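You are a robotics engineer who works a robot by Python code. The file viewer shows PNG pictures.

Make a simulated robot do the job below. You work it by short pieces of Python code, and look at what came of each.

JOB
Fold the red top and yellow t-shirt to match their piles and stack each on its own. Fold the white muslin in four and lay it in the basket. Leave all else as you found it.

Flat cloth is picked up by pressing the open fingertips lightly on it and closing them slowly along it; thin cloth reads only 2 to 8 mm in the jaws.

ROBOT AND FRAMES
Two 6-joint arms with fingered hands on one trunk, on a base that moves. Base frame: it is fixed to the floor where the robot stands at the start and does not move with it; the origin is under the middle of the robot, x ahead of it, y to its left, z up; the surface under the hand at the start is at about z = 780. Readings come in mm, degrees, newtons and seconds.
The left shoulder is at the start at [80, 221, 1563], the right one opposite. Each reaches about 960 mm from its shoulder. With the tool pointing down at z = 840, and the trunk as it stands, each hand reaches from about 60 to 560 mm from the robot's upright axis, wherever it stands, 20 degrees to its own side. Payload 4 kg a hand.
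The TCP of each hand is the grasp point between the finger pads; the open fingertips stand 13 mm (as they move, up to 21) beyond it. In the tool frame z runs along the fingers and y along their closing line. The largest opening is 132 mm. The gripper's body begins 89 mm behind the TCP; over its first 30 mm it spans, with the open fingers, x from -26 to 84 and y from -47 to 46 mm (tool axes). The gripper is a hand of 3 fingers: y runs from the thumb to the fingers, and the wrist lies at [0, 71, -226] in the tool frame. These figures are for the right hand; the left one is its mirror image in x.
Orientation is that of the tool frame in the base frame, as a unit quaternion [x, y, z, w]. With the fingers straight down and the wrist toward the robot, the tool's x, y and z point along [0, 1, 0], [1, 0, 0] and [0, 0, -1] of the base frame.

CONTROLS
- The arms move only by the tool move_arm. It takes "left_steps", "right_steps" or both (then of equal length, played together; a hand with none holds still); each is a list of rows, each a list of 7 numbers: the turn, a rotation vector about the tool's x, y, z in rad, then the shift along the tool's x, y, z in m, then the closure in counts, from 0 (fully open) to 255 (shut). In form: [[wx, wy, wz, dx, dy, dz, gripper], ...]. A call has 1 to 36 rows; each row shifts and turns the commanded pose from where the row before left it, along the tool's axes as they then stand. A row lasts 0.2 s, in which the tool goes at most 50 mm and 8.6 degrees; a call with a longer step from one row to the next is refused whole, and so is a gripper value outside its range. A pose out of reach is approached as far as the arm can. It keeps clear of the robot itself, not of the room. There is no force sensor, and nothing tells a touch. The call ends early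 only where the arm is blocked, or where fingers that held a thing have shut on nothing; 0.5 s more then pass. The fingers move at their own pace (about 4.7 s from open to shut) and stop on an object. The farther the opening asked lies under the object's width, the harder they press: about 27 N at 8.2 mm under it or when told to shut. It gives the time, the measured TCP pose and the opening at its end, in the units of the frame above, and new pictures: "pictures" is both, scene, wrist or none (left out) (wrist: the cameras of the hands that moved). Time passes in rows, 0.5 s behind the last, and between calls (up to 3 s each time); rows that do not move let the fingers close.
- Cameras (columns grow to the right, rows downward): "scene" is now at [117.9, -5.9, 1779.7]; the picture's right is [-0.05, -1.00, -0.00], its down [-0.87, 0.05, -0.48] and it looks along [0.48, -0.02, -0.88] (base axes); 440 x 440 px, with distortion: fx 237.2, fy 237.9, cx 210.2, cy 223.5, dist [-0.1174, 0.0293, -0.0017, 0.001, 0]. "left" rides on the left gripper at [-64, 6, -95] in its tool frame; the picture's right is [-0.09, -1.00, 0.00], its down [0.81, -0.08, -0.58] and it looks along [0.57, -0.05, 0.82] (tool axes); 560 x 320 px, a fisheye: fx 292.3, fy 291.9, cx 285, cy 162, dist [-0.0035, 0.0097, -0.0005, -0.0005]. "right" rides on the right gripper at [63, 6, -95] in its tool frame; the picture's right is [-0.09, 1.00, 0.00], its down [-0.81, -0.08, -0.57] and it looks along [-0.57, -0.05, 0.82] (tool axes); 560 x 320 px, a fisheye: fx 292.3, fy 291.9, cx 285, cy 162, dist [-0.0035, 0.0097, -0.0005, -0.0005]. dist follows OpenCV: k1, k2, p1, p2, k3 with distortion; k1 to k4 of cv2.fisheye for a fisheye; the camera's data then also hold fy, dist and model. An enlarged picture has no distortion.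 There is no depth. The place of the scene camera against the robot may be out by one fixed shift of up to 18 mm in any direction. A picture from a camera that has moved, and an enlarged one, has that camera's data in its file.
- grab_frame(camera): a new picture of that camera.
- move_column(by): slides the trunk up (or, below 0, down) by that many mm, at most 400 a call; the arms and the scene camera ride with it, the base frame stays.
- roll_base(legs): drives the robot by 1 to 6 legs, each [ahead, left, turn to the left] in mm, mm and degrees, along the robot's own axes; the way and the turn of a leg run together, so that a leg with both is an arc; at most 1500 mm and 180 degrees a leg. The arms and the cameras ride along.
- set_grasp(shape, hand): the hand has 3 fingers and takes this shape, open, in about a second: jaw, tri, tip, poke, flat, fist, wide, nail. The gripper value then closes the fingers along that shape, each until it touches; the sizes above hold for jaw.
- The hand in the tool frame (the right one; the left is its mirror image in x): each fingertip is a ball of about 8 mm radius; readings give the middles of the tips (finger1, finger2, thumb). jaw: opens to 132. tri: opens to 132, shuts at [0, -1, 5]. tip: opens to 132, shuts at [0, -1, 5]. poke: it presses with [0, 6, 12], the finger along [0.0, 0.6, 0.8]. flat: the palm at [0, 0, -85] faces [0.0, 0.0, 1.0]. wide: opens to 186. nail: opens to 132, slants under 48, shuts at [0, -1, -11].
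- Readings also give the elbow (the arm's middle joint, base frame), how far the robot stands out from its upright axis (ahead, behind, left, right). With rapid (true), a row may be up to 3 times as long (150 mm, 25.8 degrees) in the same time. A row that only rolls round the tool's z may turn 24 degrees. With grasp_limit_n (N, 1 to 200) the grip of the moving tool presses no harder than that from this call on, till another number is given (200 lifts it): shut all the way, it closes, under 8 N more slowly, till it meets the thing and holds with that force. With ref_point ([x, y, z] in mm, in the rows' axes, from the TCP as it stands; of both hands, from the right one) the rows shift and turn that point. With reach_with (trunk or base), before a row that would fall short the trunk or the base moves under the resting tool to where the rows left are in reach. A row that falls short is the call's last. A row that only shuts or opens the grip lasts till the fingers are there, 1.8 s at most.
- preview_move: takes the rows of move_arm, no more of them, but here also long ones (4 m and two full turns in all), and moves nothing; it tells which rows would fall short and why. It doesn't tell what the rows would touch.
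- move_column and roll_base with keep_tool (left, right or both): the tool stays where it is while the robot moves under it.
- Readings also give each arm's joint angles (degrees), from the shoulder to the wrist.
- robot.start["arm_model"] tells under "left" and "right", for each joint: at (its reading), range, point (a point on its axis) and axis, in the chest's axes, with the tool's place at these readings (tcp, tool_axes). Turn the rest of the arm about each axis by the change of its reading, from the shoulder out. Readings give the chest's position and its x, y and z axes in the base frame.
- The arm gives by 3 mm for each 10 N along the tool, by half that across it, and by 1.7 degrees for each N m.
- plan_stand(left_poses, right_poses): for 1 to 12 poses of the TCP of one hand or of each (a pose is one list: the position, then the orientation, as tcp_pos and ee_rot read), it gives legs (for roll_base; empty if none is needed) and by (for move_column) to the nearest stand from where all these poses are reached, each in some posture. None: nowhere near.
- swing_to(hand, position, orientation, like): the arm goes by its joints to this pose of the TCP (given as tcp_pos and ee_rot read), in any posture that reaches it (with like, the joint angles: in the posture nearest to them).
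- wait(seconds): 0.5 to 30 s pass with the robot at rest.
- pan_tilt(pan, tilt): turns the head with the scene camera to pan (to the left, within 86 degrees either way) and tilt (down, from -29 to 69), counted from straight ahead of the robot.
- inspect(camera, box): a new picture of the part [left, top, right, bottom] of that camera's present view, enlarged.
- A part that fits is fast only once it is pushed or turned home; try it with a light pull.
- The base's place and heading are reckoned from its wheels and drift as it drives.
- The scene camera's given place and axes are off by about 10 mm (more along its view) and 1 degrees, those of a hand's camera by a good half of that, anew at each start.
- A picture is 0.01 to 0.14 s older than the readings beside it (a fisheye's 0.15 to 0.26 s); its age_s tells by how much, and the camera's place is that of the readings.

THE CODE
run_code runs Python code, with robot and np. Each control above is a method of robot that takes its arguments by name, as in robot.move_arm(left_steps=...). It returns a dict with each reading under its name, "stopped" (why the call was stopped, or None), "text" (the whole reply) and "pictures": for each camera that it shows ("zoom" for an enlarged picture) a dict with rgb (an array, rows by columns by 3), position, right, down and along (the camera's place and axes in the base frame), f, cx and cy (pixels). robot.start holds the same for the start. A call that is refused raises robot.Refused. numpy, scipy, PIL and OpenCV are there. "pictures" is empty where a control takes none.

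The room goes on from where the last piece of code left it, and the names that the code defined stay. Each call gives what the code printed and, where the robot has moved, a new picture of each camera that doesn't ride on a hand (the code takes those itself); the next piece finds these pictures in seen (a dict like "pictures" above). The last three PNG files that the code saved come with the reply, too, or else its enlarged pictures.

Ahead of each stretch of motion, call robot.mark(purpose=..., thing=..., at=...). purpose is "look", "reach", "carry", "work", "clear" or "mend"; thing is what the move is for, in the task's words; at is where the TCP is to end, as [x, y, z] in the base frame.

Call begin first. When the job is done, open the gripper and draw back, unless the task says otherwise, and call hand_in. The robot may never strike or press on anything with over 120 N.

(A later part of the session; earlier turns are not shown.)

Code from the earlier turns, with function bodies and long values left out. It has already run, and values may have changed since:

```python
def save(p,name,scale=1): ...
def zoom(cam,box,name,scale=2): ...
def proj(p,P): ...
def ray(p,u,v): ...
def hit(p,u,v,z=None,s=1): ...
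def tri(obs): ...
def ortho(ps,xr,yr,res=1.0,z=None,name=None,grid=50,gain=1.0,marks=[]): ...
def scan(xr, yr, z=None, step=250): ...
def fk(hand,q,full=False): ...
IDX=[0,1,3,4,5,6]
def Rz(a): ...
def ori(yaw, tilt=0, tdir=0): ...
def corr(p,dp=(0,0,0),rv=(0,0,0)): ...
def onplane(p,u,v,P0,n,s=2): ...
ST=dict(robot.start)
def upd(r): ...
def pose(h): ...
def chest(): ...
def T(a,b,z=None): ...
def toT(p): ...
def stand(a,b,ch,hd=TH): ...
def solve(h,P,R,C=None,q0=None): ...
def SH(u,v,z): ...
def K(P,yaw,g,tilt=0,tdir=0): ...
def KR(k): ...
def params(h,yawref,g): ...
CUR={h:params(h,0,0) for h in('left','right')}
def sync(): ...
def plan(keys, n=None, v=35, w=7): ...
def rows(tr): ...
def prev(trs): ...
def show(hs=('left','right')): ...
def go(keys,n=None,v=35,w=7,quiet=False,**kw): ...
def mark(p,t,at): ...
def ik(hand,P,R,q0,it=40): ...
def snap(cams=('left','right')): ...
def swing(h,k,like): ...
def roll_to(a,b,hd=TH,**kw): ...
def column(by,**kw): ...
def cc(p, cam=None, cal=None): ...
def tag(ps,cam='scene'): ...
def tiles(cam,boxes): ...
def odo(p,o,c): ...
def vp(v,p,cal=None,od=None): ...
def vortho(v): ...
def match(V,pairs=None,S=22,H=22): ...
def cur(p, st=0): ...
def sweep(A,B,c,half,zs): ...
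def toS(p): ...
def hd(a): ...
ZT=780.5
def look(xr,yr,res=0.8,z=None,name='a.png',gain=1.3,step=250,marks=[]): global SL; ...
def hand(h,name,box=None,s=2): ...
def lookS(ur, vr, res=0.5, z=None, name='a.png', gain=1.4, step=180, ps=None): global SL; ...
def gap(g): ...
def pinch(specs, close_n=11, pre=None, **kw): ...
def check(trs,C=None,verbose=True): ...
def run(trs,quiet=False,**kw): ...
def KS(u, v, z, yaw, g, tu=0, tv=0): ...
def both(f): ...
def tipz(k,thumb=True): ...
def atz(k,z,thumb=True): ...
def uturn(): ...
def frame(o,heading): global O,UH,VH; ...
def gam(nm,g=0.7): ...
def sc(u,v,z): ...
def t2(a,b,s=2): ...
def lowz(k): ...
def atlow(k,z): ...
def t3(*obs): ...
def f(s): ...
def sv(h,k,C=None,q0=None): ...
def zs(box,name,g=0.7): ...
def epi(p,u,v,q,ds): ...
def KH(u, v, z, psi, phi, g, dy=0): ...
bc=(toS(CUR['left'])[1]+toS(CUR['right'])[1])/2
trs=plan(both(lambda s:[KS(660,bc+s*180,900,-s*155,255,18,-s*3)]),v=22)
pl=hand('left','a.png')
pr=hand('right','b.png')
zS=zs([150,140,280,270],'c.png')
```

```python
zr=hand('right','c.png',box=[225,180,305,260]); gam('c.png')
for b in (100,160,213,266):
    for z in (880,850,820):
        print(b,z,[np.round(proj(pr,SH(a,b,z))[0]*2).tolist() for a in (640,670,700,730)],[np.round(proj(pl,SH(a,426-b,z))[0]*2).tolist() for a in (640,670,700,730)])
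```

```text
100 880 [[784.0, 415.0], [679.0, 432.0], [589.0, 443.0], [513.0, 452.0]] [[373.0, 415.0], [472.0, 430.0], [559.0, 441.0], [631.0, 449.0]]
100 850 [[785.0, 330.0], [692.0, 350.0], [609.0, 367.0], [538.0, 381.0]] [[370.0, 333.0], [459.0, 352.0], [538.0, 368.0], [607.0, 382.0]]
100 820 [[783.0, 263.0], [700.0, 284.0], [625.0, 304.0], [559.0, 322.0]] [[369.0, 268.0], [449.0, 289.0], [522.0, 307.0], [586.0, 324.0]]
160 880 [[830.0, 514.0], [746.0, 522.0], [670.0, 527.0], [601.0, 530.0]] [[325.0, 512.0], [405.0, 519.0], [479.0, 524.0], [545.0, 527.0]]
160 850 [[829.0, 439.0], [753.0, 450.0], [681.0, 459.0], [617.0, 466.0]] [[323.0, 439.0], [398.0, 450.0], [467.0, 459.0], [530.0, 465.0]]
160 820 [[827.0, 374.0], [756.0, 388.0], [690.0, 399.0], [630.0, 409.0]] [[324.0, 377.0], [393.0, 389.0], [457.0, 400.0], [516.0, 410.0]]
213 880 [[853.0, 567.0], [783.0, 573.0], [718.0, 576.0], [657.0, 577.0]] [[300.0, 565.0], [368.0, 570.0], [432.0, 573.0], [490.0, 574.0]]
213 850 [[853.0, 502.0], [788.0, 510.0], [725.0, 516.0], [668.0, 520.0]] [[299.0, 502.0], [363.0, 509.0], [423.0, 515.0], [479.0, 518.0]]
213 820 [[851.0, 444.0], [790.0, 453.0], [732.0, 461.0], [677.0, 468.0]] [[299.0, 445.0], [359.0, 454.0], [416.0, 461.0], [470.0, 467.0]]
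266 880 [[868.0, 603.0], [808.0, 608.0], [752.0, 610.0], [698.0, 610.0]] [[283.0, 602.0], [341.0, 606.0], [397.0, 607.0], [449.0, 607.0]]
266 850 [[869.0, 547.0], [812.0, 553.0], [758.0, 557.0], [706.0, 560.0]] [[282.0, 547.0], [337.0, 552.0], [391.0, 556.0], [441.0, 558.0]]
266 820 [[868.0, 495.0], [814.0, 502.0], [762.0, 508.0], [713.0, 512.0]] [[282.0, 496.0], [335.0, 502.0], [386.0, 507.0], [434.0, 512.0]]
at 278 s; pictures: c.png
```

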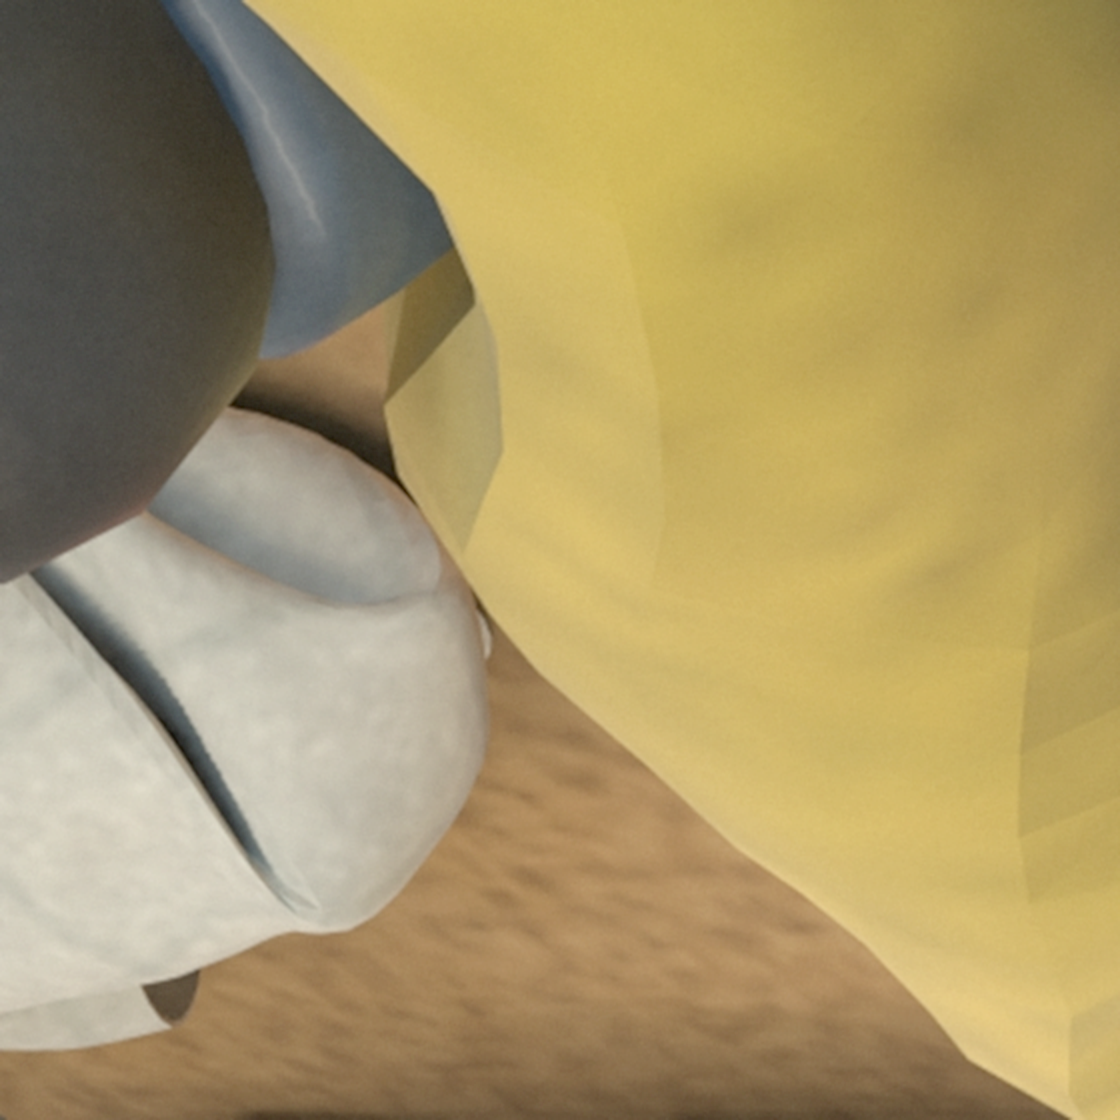

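```python
trs=plan(both(lambda s:[KS(745,bc+s*180,868,-s*153,255,22,-s*3),KS(786,bc+s*180,838,-s*152,255,24,-s*3),KS(768,bc+s*180,812,-s*151,255,22,-s*3),KS(730,bc+s*180,801,-s*150,255,16,-s*3)]),n=[4,3,3,4]); print(check(trs))
mark('work','yellow t-shirt',SH(730,bc+180,801))
run(trs)
pl=hand('left','a.png'); gam('a.png'); pr=hand('right','b.png'); gam('b.png')
lookS((340,1050),(-80,560),res=0.7,name='c.png',z=ZT+5)
```

```text
left 14 rows; min [ -11.   -4.   74.  -41.  -56. -135.] max [  -9.   13.  109.  -27.  -37. -115.] maxstep 6.0 bad []
right 14 rows; min [  -9.   -4.   75.  -40.  -55. -137.] max [  -7.   13.  109.  -26.  -36. -117.] maxstep 6.0 bad []
True
left pos [774.0, 295.2, 801.6] cmd [ 774.6  296.2  801.  -157.4   15.5   -5.   255. ] w 9.1 tips [[-12.0, 8.1, 3.1], [12.0, 7.5, 2.3], [-0.1, -4.2, -1.2]] q [-9.4, 7.5, 0.0, 80.6, -35.1, -44.4, -120.6]
right pos [728.3, -61.2, 802.0] cmd [728.2 -60.8 801.  142.6  16.3   0.9 255. ] w 10.4 tips [[12.7, 7.8, 2.1], [-11.9, 8.1, 3.2], [-0.4, -7.8, 1.2]] q [-8.1, 7.4, 0.0, 80.7, -34.3, -43.5, -122.5]
base [125.5, 200.3, -7.4] chest [134.1, 203.2, 1420.2] t 281.0
at 281 s; pictures: scene, a.png, b.png, c.png
```

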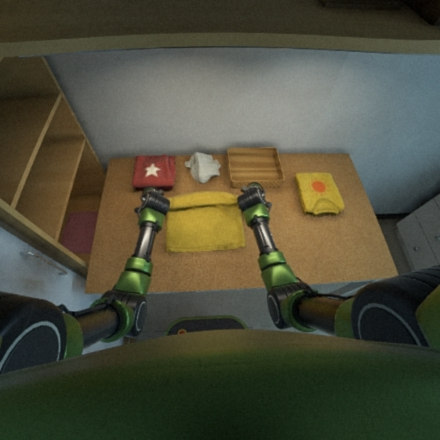

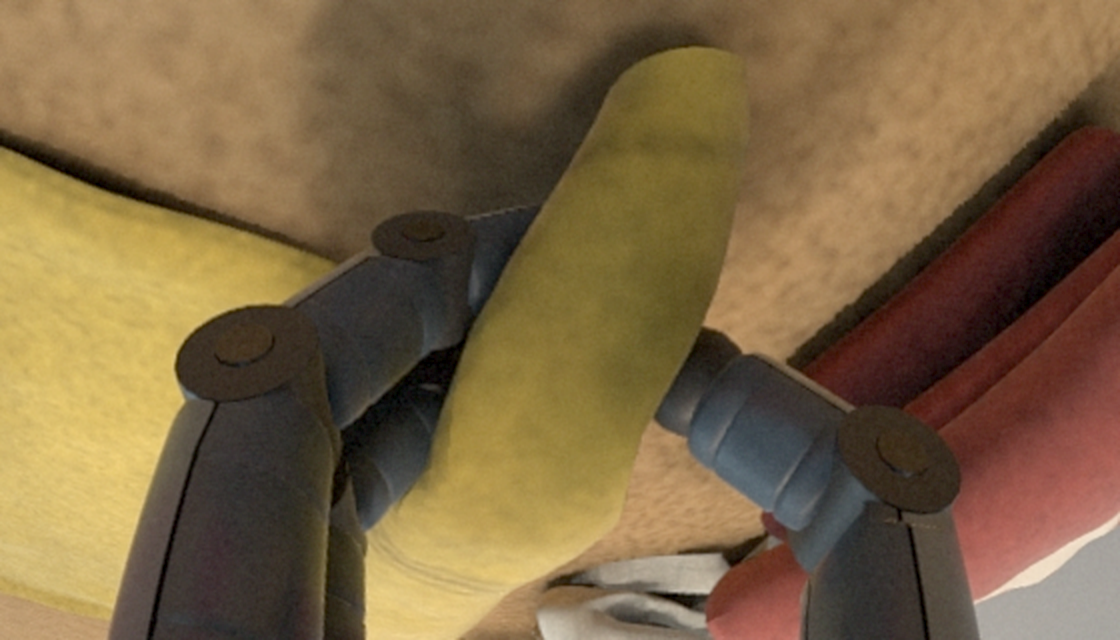

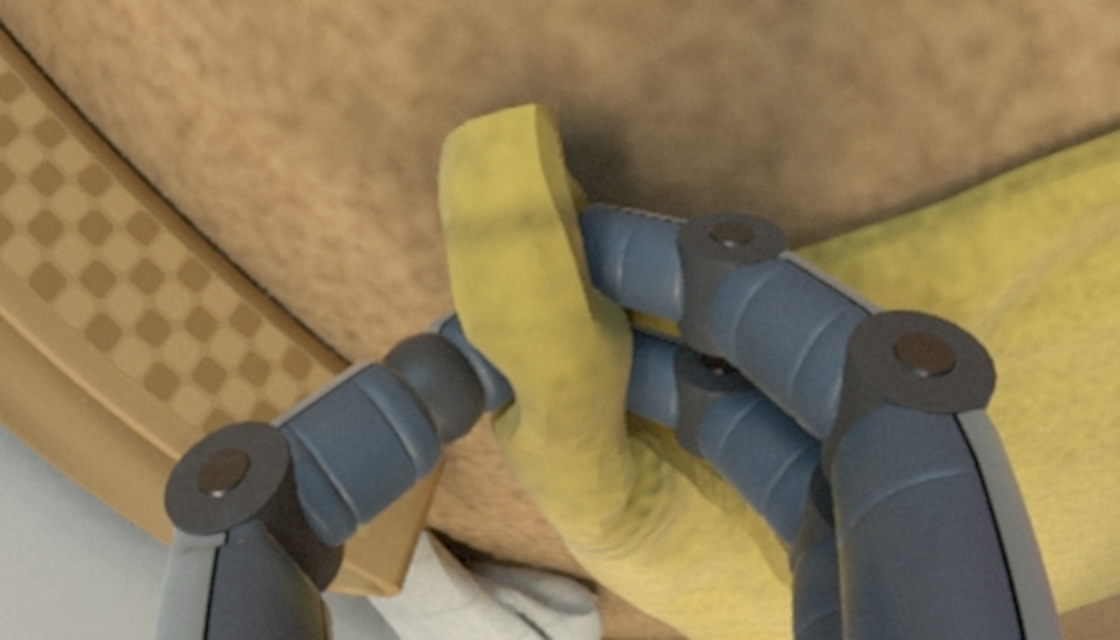

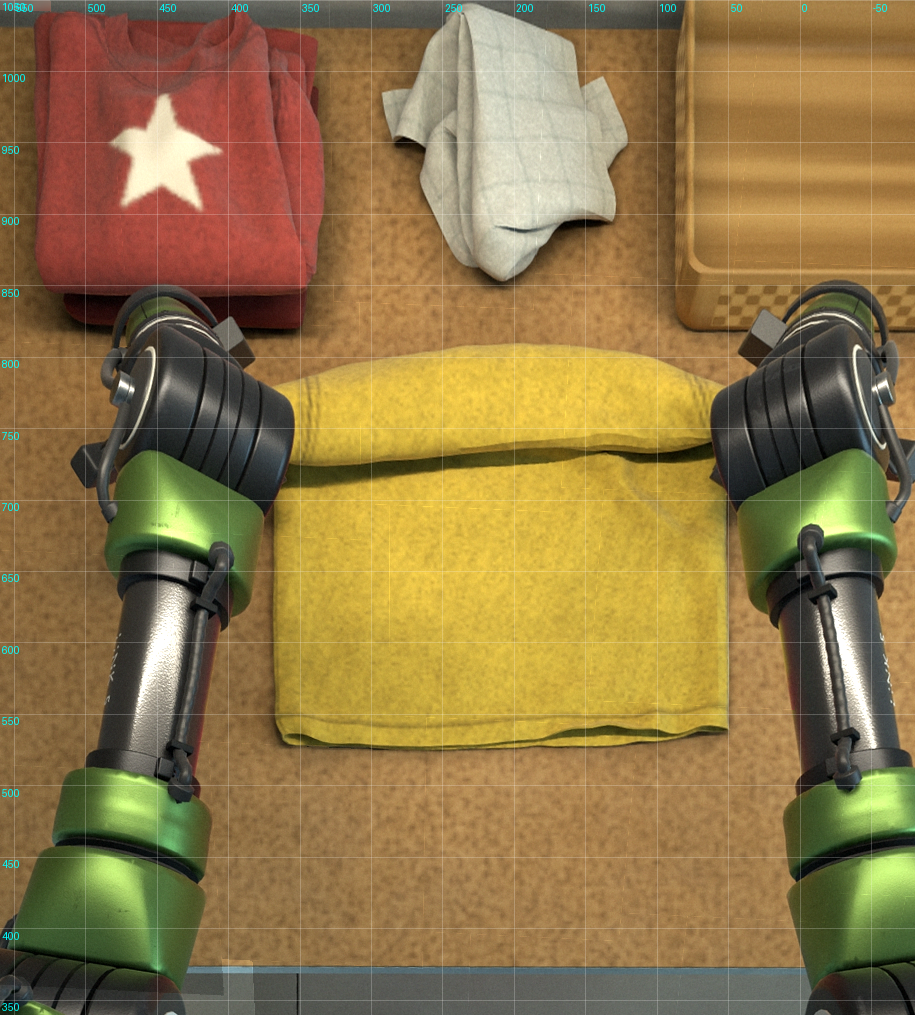

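```python
show()
zS=zs([160,170,260,260],'a.png')
hand('right','b.png',box=[240,220,420,319]); gam('b.png')
hand('left','c.png',box=[160,220,340,319]); gam('c.png')
```

```text
left pos [774.0, 295.2, 801.6] cmd [ 774.6  296.2  801.  -157.4   15.5   -5.   255. ] w 9.1 tips [[-12.0, 8.1, 3.1], [12.0, 7.5, 2.3], [-0.1, -4.2, -1.2]] q [-9.4, 7.5, 0.0, 80.6, -35.1, -44.4, -120.6]
right pos [728.3, -61.2, 802.0] cmd [728.2 -60.8 801.  142.6  16.3   0.9 255. ] w 10.4 tips [[12.7, 7.8, 2.1], [-11.9, 8.1, 3.2], [-0.4, -7.8, 1.2]] q [-8.1, 7.4, 0.0, 80.7, -34.3, -43.5, -122.5]
base [125.5, 200.3, -7.4] chest [134.1, 203.2, 1420.2] t 281.0
at 281 s; pictures: a.png, b.png, c.png
```

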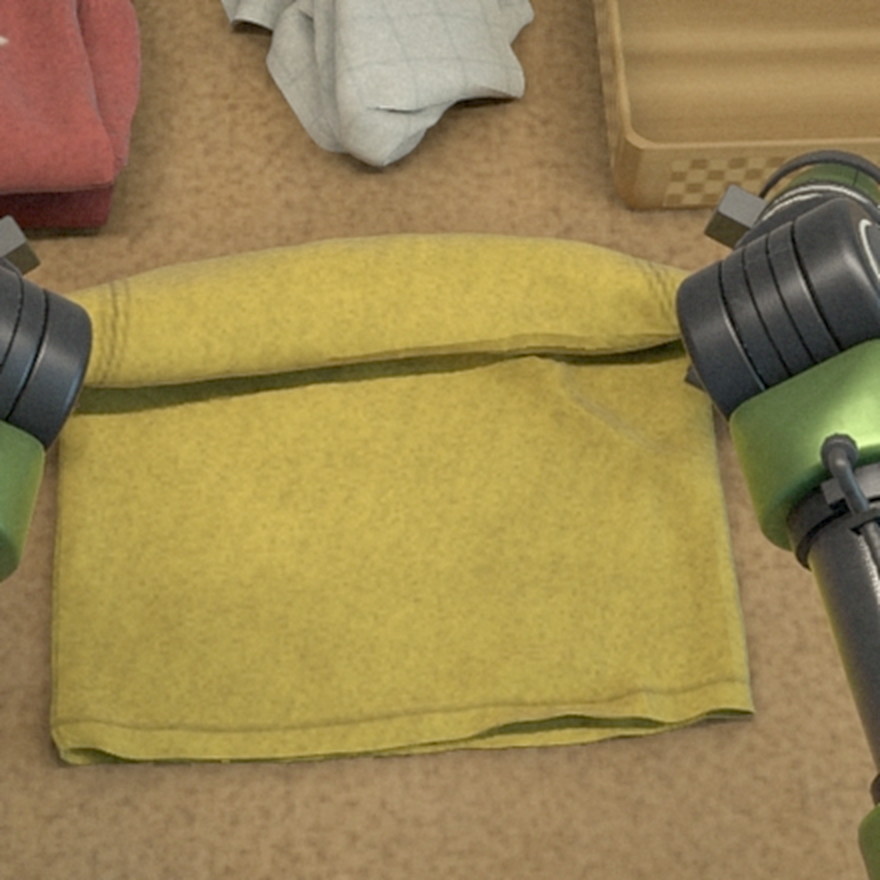

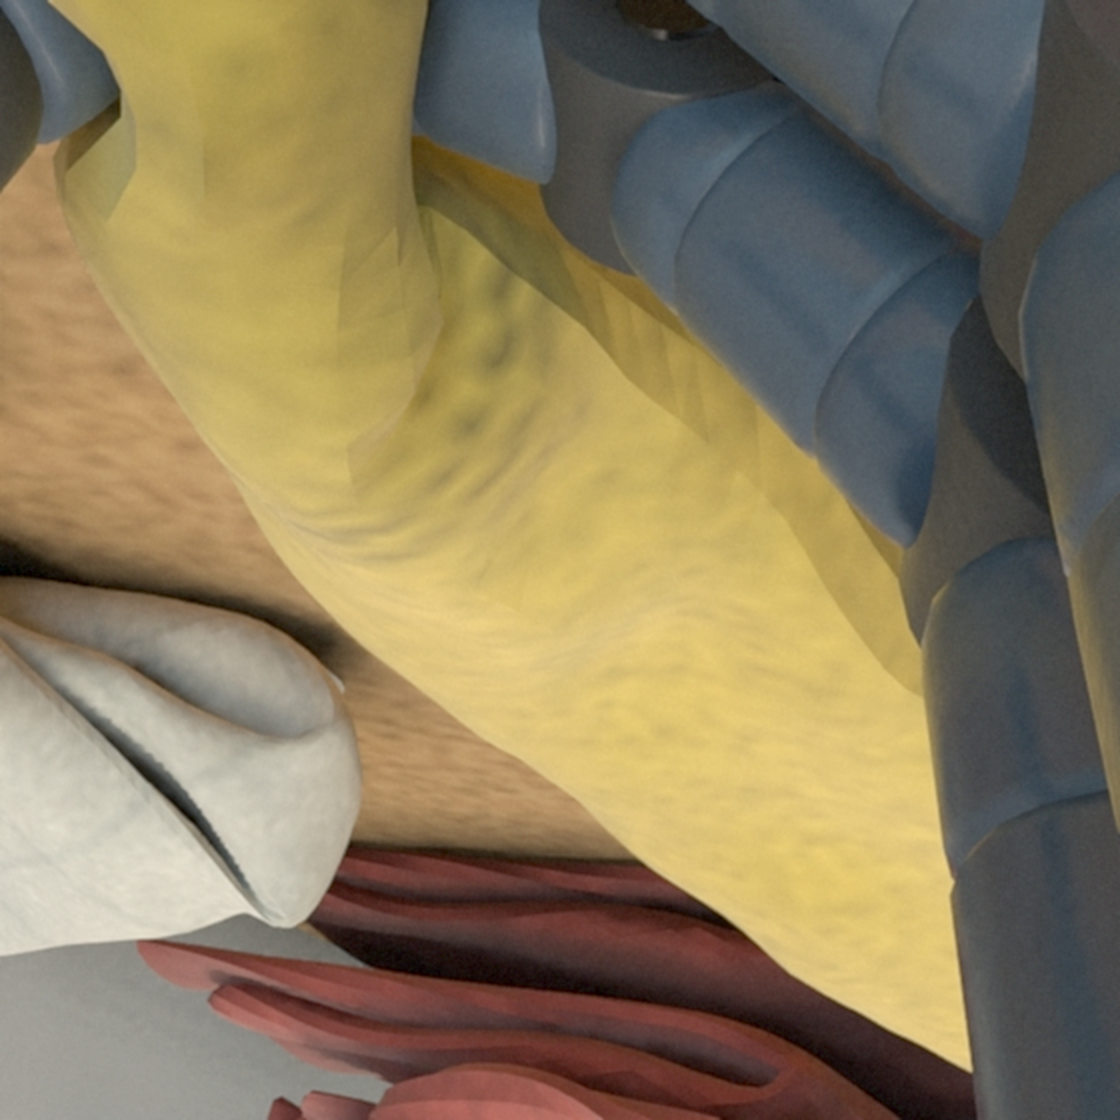

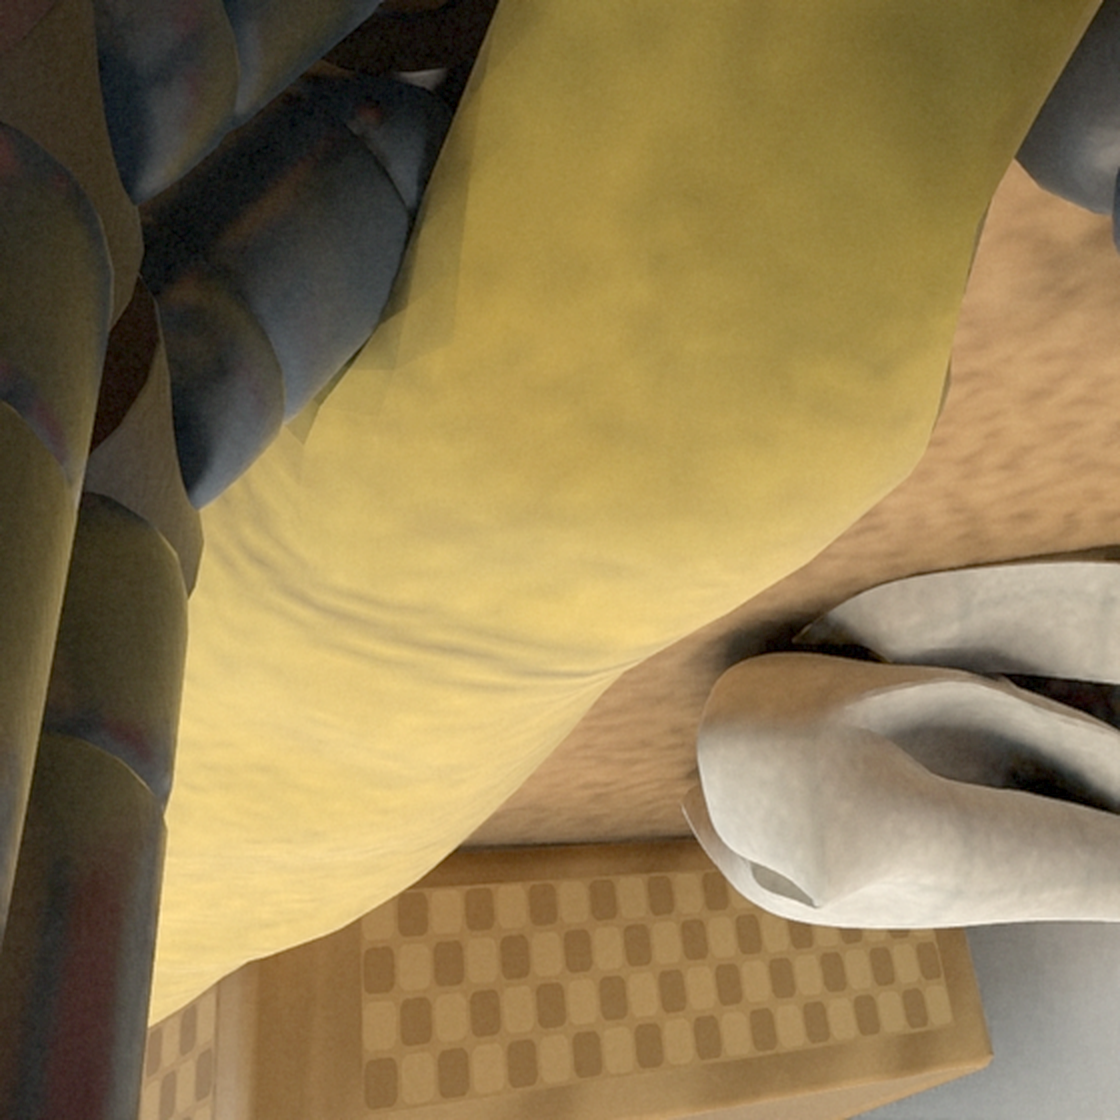

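```python
def wr(k,h):
    return k[:3]+KR(k)@np.array([0,71,-226.])
for yaw in (45,65):
  print('yaw',yaw); q=np.array([-10,-10,0,110,0,-90,-40.])
  for a,z,lean in ((570,794,0),(620,900,15),(700,1060,45),(770,1190,62),(790,1205,65),(700,1130,55),(600,1030,38),(500,910,15),(420,800,0)):
    k=KS(a,bc-120,z,yaw,255,lean,0); q,e=solve('right',k[:3],KR(k),None,q); w=wr(k,'right')
    print(a,z,lean,q[IDX],e,'wrist',toS(w),round(w[2]))
```

```text
yaw 45
570 794 0 [ -17.    9.   78.  -20. -115.  -34.] 34.8 wrist [620.2 143.7] 1020
620 900 15 [ -18.    5.  100.  -25. -115.  -35.] 44.2 wrist [610.  143.7] 1131
700 1060 45 [ -20.   12.  116.  -35. -115.  -34.] 15.8 wrist [575.7 143.7] 1255
770 1190 62 [ -19.   25.  116.  -40. -114.  -36.] 0.0 wrist [594.  143.7] 1340
790 1205 65 [ -19.   27.  114.  -39. -111.  -35.] 0.0 wrist [606.4 143.7] 1346
700 1130 55 [ -22.   13.  124.  -39. -115.  -35.] 12.6 wrist [543.7 143.7] 1301
600 1030 38 [ -23.   -4.  129.  -33. -115.  -32.] 37.1 wrist [500.4 143.7] 1239
500 910 15 [ -23.  -15.  122.  -22. -115.  -30.] 56.8 wrist [490.  143.7] 1141
420 800 0 [ -24.  -17.  107.  -14. -115.  -26.] 48.6 wrist [470.2 143.7] 1026
yaw 65
570 794 0 [ -21.   10.   80.  -30. -115.  -52.] 8.4 wrist [600.  157.8] 1020
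620 900 15 [ -21.    7.  100.  -36. -115.  -54.] 17.8 wrist [590.5 157.8] 1126
700 1060 45 [ -23.   12.  115.  -46. -112.  -52.] 0.0 wrist [561.4 157.8] 1241
770 1190 62 [ -22.   23.  116.  -50. -105.  -52.] 0.0 wrist [584.5 157.8] 1323
790 1205 65 [ -21.   25.  114.  -50. -102.  -50.] 0.0 wrist [597.9 157.8] 1328
700 1130 55 [ -24.   13.  123.  -50. -110.  -52.] 0.2 wrist [532.1 157.8] 1284
600 1030 38 [ -27.   -1.  127.  -46. -115.  -51.] 14.8 wrist [484.5 157.8] 1227
500 910 15 [ -27.  -13.  121.  -34. -115.  -49.] 36.8 wrist [470.5 157.8] 1136
420 800 0 [ -28.  -15.  107.  -25. -115.  -44.] 30.1 wrist [450.  157.8] 1026
at 281 s; pictures: none, as the robot has not moved
```

```python
for yaw in (90,105):
  print('yaw',yaw); q=np.array([-10,-10,0,110,0,-90,-80.])
  for a,z,lean in ((555,794,0),(620,900,8),(700,1060,28),(770,1190,48),(790,1205,50),(700,1130,42),(600,1030,26),(500,910,6),(400,797,0)):
    k=KS(a,bc-110,z,yaw,255,lean,0); q,e=solve('right',k[:3],KR(k),None,q); w=wr(k,'right')
    print(a,z,lean,q[IDX],e,'wrist',toS(w),round(w[2]))
print(np.array(ST['chest position']))
# shelf edge check from the scene picture
s0=cc(tag([robot.grab_frame(camera='scene')['pictures']['scene']])[0])
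print([np.round(proj(s0,SH(655,b,1430))[0]).tolist() for b in (0,213,400)])
save(s0,'a.png',2)
```

```text
yaw 90
555 794 0 [ -25.    5.   86.  -37. -107.  -71.] 0.1 wrist [555.  174.5] 1020
620 900 8 [ -23.   10.   97.  -43. -112.  -79.] 0.0 wrist [588.5 174.5] 1124
700 1060 28 [ -23.   19.  109.  -51. -111.  -84.] 0.0 wrist [593.9 174.5] 1260
770 1190 48 [ -23.   27.  112.  -56. -102.  -81.] 0.0 wrist [602.  174.5] 1341
790 1205 50 [ -22.   30.  110.  -56. -100.  -80.] 0.0 wrist [616.9 174.5] 1350
700 1130 42 [ -26.   17.  120.  -57. -107.  -82.] 0.2 wrist [548.8 174.5] 1298
600 1030 26 [ -29.    5.  123.  -53. -115.  -82.] 3.1 wrist [500.9 174.5] 1233
500 910 6 [ -30.   -7.  118.  -42. -115.  -77.] 20.1 wrist [476.4 174.5] 1135
400 797 0 [ -39.  -16.  107.  -34. -115.  -60.] 1.0 wrist [400.  174.5] 1023
yaw 105
555 794 0 [-26.   2.  90. -40. -98. -83.] 0.1 wrist [536.6 172. ] 1020
620 900 8 [ -24.    8.  100.  -44. -103.  -90.] 0.3 wrist [570.3 172. ] 1121
700 1060 28 [ -24.   16.  112.  -52. -101.  -95.] 0.0 wrist [577.7 172. ] 1251
770 1190 48 [-23.  24. 114. -57. -92. -92.] 0.0 wrist [589.8 172. ] 1328
790 1205 50 [-22.  27. 112. -57. -90. -91.] 0.0 wrist [605.1 172. ] 1336
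700 1130 42 [-26.  14. 122. -57. -97. -92.] 0.2 wrist [535.1 172. ] 1286
600 1030 26 [ -30.    2.  125.  -54. -106.  -92.] 0.0 wrist [484.4 172. ] 1225
500 910 6 [ -32.   -7.  118.  -45. -112.  -89.] 0.0 wrist [458.1 172. ] 1133
400 797 0 [ -41.  -18.  109.  -37. -107.  -71.] 0.0 wrist [381.6 172. ] 1023
[ 134.1  203.2 1420.2]
[[313.0, 57.0], [201.0, 56.0], [100.0, 60.0]]
at 281 s; pictures: a.png
```

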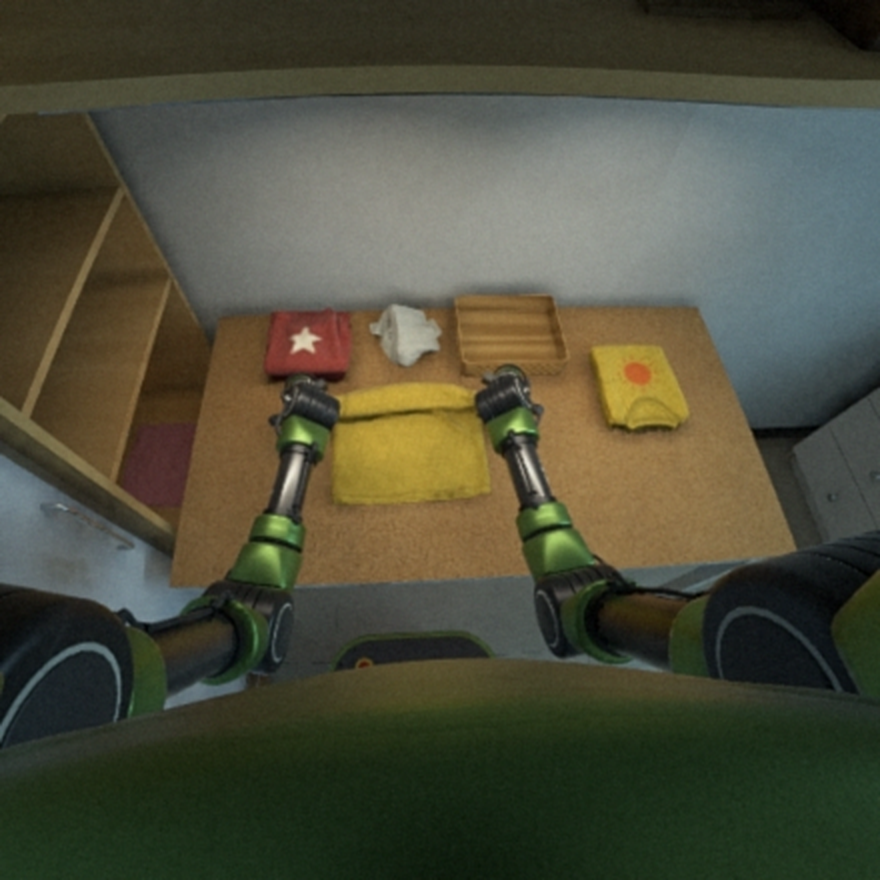

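```python
mark('clear','yellow t-shirt',SH(726,bc+184,860))
def kk(s):
    b={1:336,-1:85}[s]; a={1:560,-1:571}[s]
    return [KS(730,bc+s*180,803,-s*150,165,12,-s*3),KS(724,bc+s*184,858,-s*152,165,10,-s*2)]
trs=plan(both(kk),n=[8,3]); print(check(trs)); run(trs,quiet=True)
mark('reach','yellow t-shirt',SH(560,336,794))
trs=plan(both(lambda s:[KS(650,bc+s*165,880,-s*163,170,4,0),KS({1:560,-1:570}[s],{1:336,-1:85}[s],835,-s*174,175,0,0)]),v=28); print(check(trs)); run(trs)
pl=hand('left','a.png'); gam('a.png'); pr=hand('right','b.png'); gam('b.png')
lookS((340,900),(-80,500),res=0.6,name='c.png',z=ZT+3)
```

```text
left 11 rows; min [  -9.    8.   78.  -35.  -57. -135.] max [  -9.   10.   88.  -27.  -44. -121.] maxstep 5.0 bad []
right 11 rows; min [  -8.    8.   78.  -34.  -57. -136.] max [  -7.   10.   89.  -26.  -43. -122.] maxstep 5.0 bad []
True
left 7 rows; min [ -20.   -8.   88.  -27.  -67. -151.] max [  -9.   10.  107.  -18.  -58. -135.] maxstep 6.0 bad []
right 7 rows; min [ -16.   -8.   89.  -26.  -66. -155.] max [  -7.   10.  107.  -16.  -57. -136.] maxstep 6.0 bad []
True
left pos [597.8, 261.0, 835.6] cmd [ 598.6  261.1  835.  -181.4    0.     0.   175. ] w 41.4 tips [[-11.9, 28.9, 5.6], [12.3, 29.3, 5.5], [0.5, -29.3, 4.1]] q [-20.0, -8.9, 0.0, 108.2, -18.4, -63.4, -151.0]
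right pos [575.8, 11.1, 835.4] cmd [576.2  10.9 835.  166.6   0.    0.  175. ] w 40.3 tips [[11.8, 28.8, 5.5], [-11.7, 30.3, 5.7], [0.3, -30.4, 5.0]] q [-17.1, -8.2, 0.0, 107.5, -16.8, -62.2, -154.2]
base [125.5, 200.3, -7.4] chest [132.8, 203.4, 1420.2] t 286.1
at 286 s; pictures: scene, a.png, b.png, c.png
```

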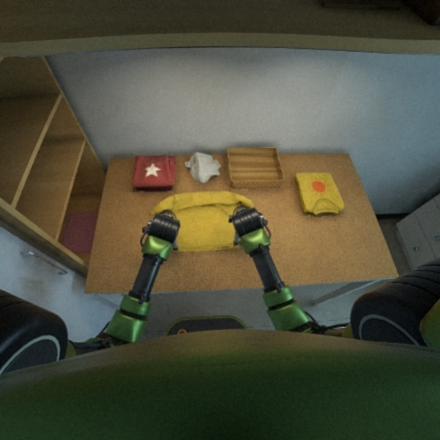

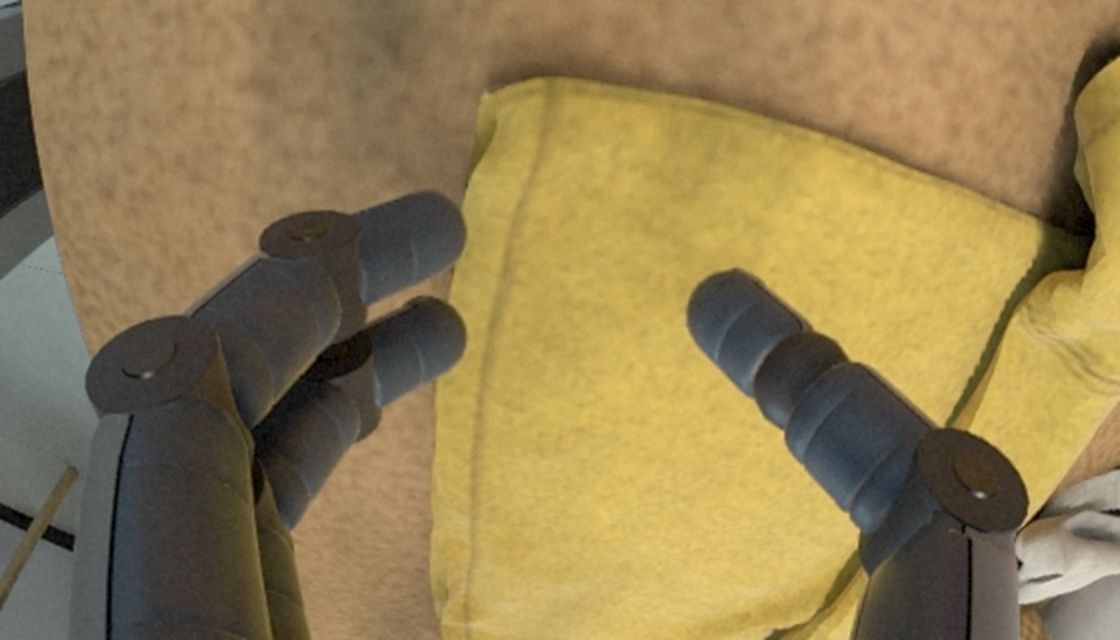

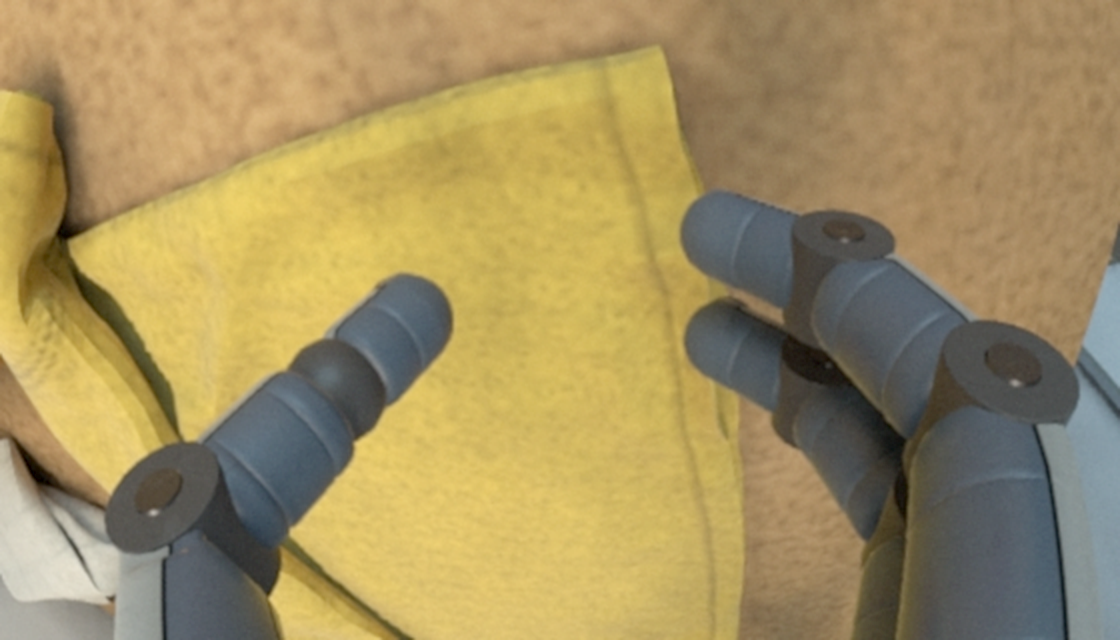

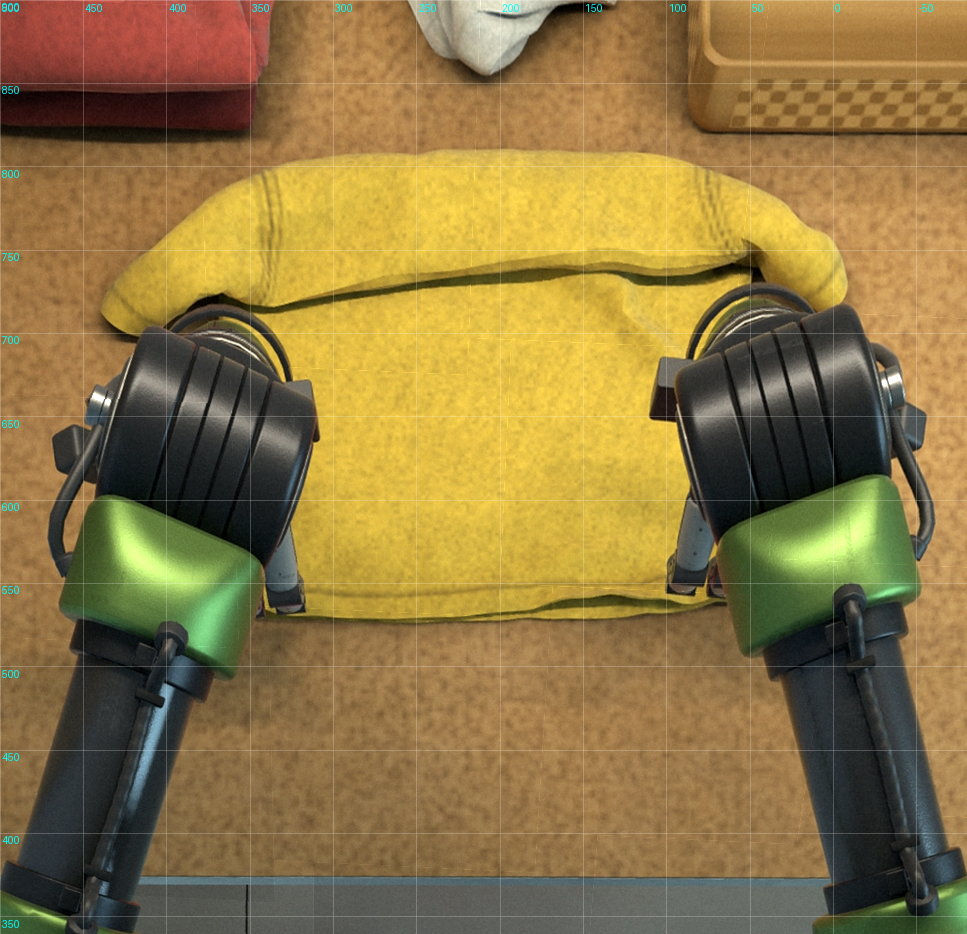

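```python
print([toS(hit(pl,u,v,785,2)).tolist() for u,v in [(483,95),(545,77),(466,180),(450,290)]])
print([toS(hit(pr,u,v,785,2)).tolist() for u,v in [(660,45),(680,130),(700,185),(738,400)]])
q=np.array(ST['right_joint angles'])
for a,z,lean in ((570,794,0),(630,900,8),(710,1060,26),(770,1185,44),(792,1212,48),(720,1140,38),(610,1030,20),(510,915,6),(420,799,0)):
    k=KS(a,85,z,174,255,lean,0); q,e=solve('right',k[:3],KR(k),None,q); w=wr(k,'right')
    print(a,z,lean,q[IDX],e,'wrist',toS(w),round(w[2]))
```

```text
[[529.9, 360.5], [543.7, 367.6], [528.8, 337.5], [528.3, 303.5]]
[[541.0, 50.8], [539.5, 72.1], [536.4, 87.3], [530.1, 163.3]]
570 794 0 [ -16.   -7.  100.  -17.  -56. -153.] 0.0 wrist [499.4  92.4] 1020
630 900 8 [ -15.   -2.  110.  -17.  -63. -157.] 0.2 wrist [528.6  92.4] 1114
710 1060 26 [ -14.    7.  120.  -19.  -64. -161.] 0.0 wrist [547.5  92.4] 1232
770 1185 44 [ -14.   15.  122.  -21.  -56. -162.] 0.3 wrist [562.2  92.4] 1299
792 1212 48 [ -13.   18.  120.  -21.  -53. -162.] 0.0 wrist [576.8  92.4] 1311
720 1140 38 [ -15.    8.  127.  -21.  -61. -161.] 0.1 wrist [525.2  92.4] 1275
610 1030 20 [ -18.   -5.  132.  -21.  -70. -159.] 0.0 wrist [466.4  92.4] 1218
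510 915 6 [ -22.  -18.  128.  -20.  -68. -152.] 0.0 wrist [416.2  92.4] 1132
420 799 0 [ -29.  -29.  117.  -26.  -57. -137.] 0.0 wrist [349.4  92.4] 1025
at 286 s; pictures: none, as the robot has not moved
```

```python
def kk(s):
    a={1:560,-1:570}[s]; b={1:337,-1:82}[s]
    k0=atz(KS(a,b,793,-s*178,178,0,0),780.2); k1=atz(KS(a+19,b,793,-s*178,255,0,0),780.4)
    return [k0,k1,k1]
trs=plan(both(kk),n=[4,11,2]); print(check(trs))
mark('reach','yellow t-shirt',kk(1)[1])
run(trs)
pl=hand('left','a.png'); gam('a.png'); pr=hand('right','b.png'); gam('b.png')
```

```text
left 17 rows; min [ -20.   -8.   98.  -18.  -63. -155.] max [ -18.   -6.  107.  -16.  -55. -151.] maxstep 3.0 bad []
right 17 rows; min [ -16.   -8.   97.  -16.  -62. -160.] max [ -14.   -5.  106.  -13.  -54. -155.] maxstep 3.0 bad []
True
left pos [616.9, 259.0, 793.5] cmd [ 617.6  259.6  792.6 -185.4    0.     0.   255. ] w 10.4 tips [[-11.6, 9.2, 3.0], [12.4, 7.7, 2.1], [-0.2, -4.5, 0.5]] q [-18.0, -6.4, 0.0, 98.7, -15.6, -55.0, -155.2]
right pos [594.1, 5.4, 793.7] cmd [594.7   5.5 792.6 170.6   0.    0.  255. ] w 7.0 tips [[11.6, 8.0, 2.5], [-12.0, 6.7, 3.3], [-0.5, -3.2, -0.7]] q [-14.8, -5.5, 0.0, 97.9, -13.5, -54.4, -159.2]
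base [125.4, 200.3, -7.4] chest [132.1, 203.5, 1420.2] t 290.5
at 291 s; pictures: scene, a.png, b.png
```

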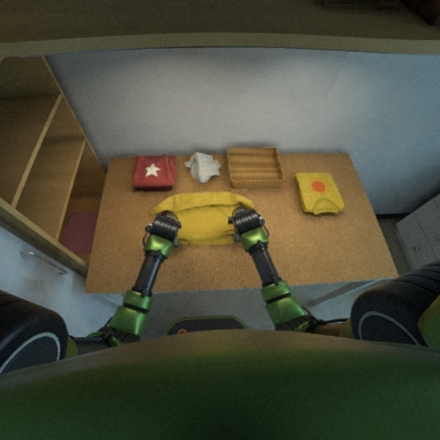

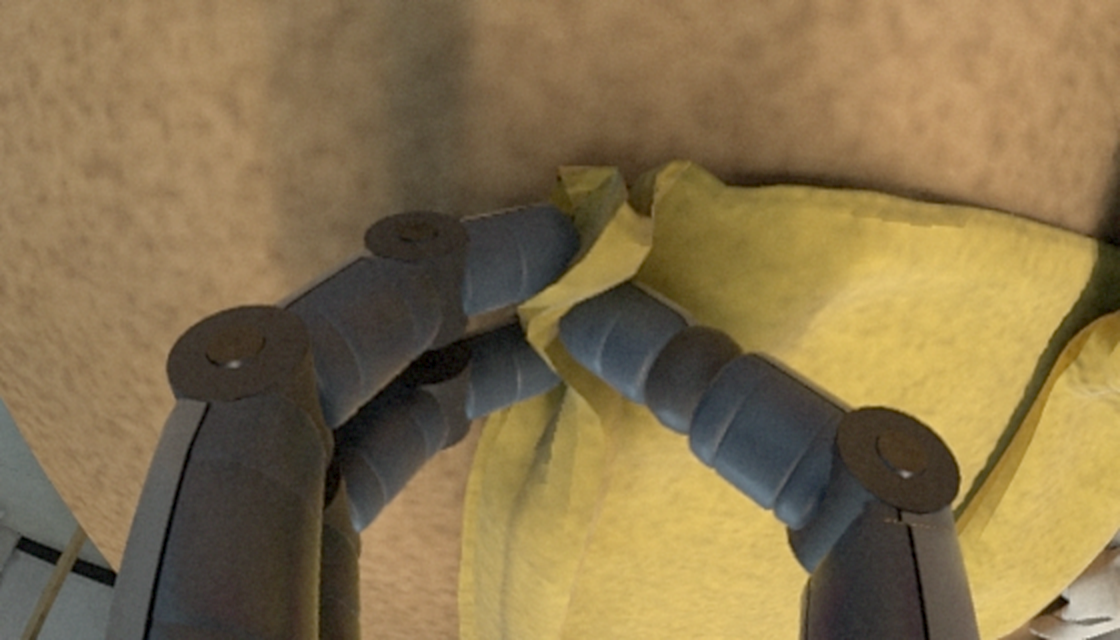

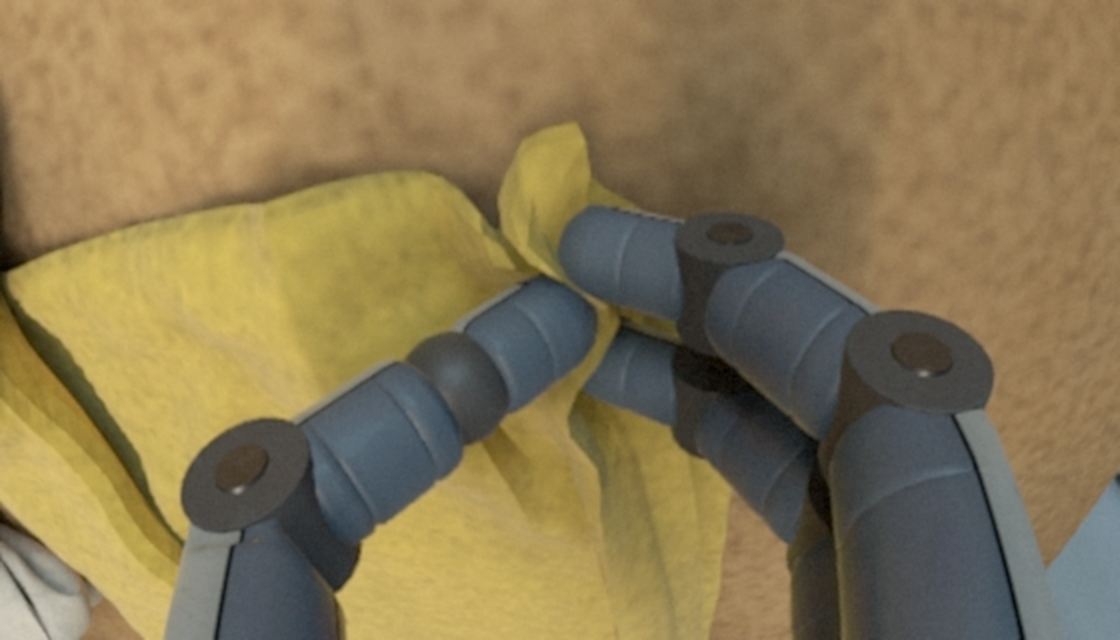

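```python
bh=209.5
trs=plan(both(lambda s:[KS(592,bh+s*126,860,-s*177,255,3,0),KS(680,bh+s*124,1030,-s*176,255,20,0),KS(772,bh+s*124,1195,-s*175,255,42,0)]),n=[4,8,9]); print(check(trs))
mark('work','yellow t-shirt',SH(772,bh+124,1195))
run(trs); robot.wait(seconds=0.8)
pl=hand('left','a.png'); gam('a.png'); pr=hand('right','b.png'); gam('b.png')
zS=zs([140,100,280,240],'c.png')
```

```text
left 21 rows; min [ -18.   -6.   98.  -22.  -68. -162.] max [ -16.   19.  122.  -16.  -55. -155.] maxstep 3.0 bad []
right 21 rows; min [ -15.   -6.   97.  -19.  -68. -164.] max [ -13.   18.  123.  -13.  -54. -160.] maxstep 3.0 bad []
True
left pos [806.9, 231.0, 1195.1] cmd [ 808.5  231.3 1195.  -182.4   41.7   -5.4  255. ] w 10.1 tips [[-11.7, 7.8, 2.5], [12.4, 7.7, 2.1], [-0.2, -4.5, 0.5]] q [-16.2, 17.9, 0.0, 123.1, -21.8, -61.4, -162.7]
right pos [774.9, -14.7, 1195.6] cmd [ 776.6  -14.6 1195.   167.6   41.7   -5.4  255. ] w 6.8 tips [[11.6, 8.0, 2.5], [-12.0, 6.7, 3.3], [-0.5, -3.2, -0.7]] q [-13.8, 17.3, 0.0, 124.0, -19.1, -60.9, -164.5]
base [125.5, 200.3, -7.4] chest [134.4, 203.1, 1420.2] t 295.4
at 298 s; pictures: scene, a.png, b.png, c.png
```

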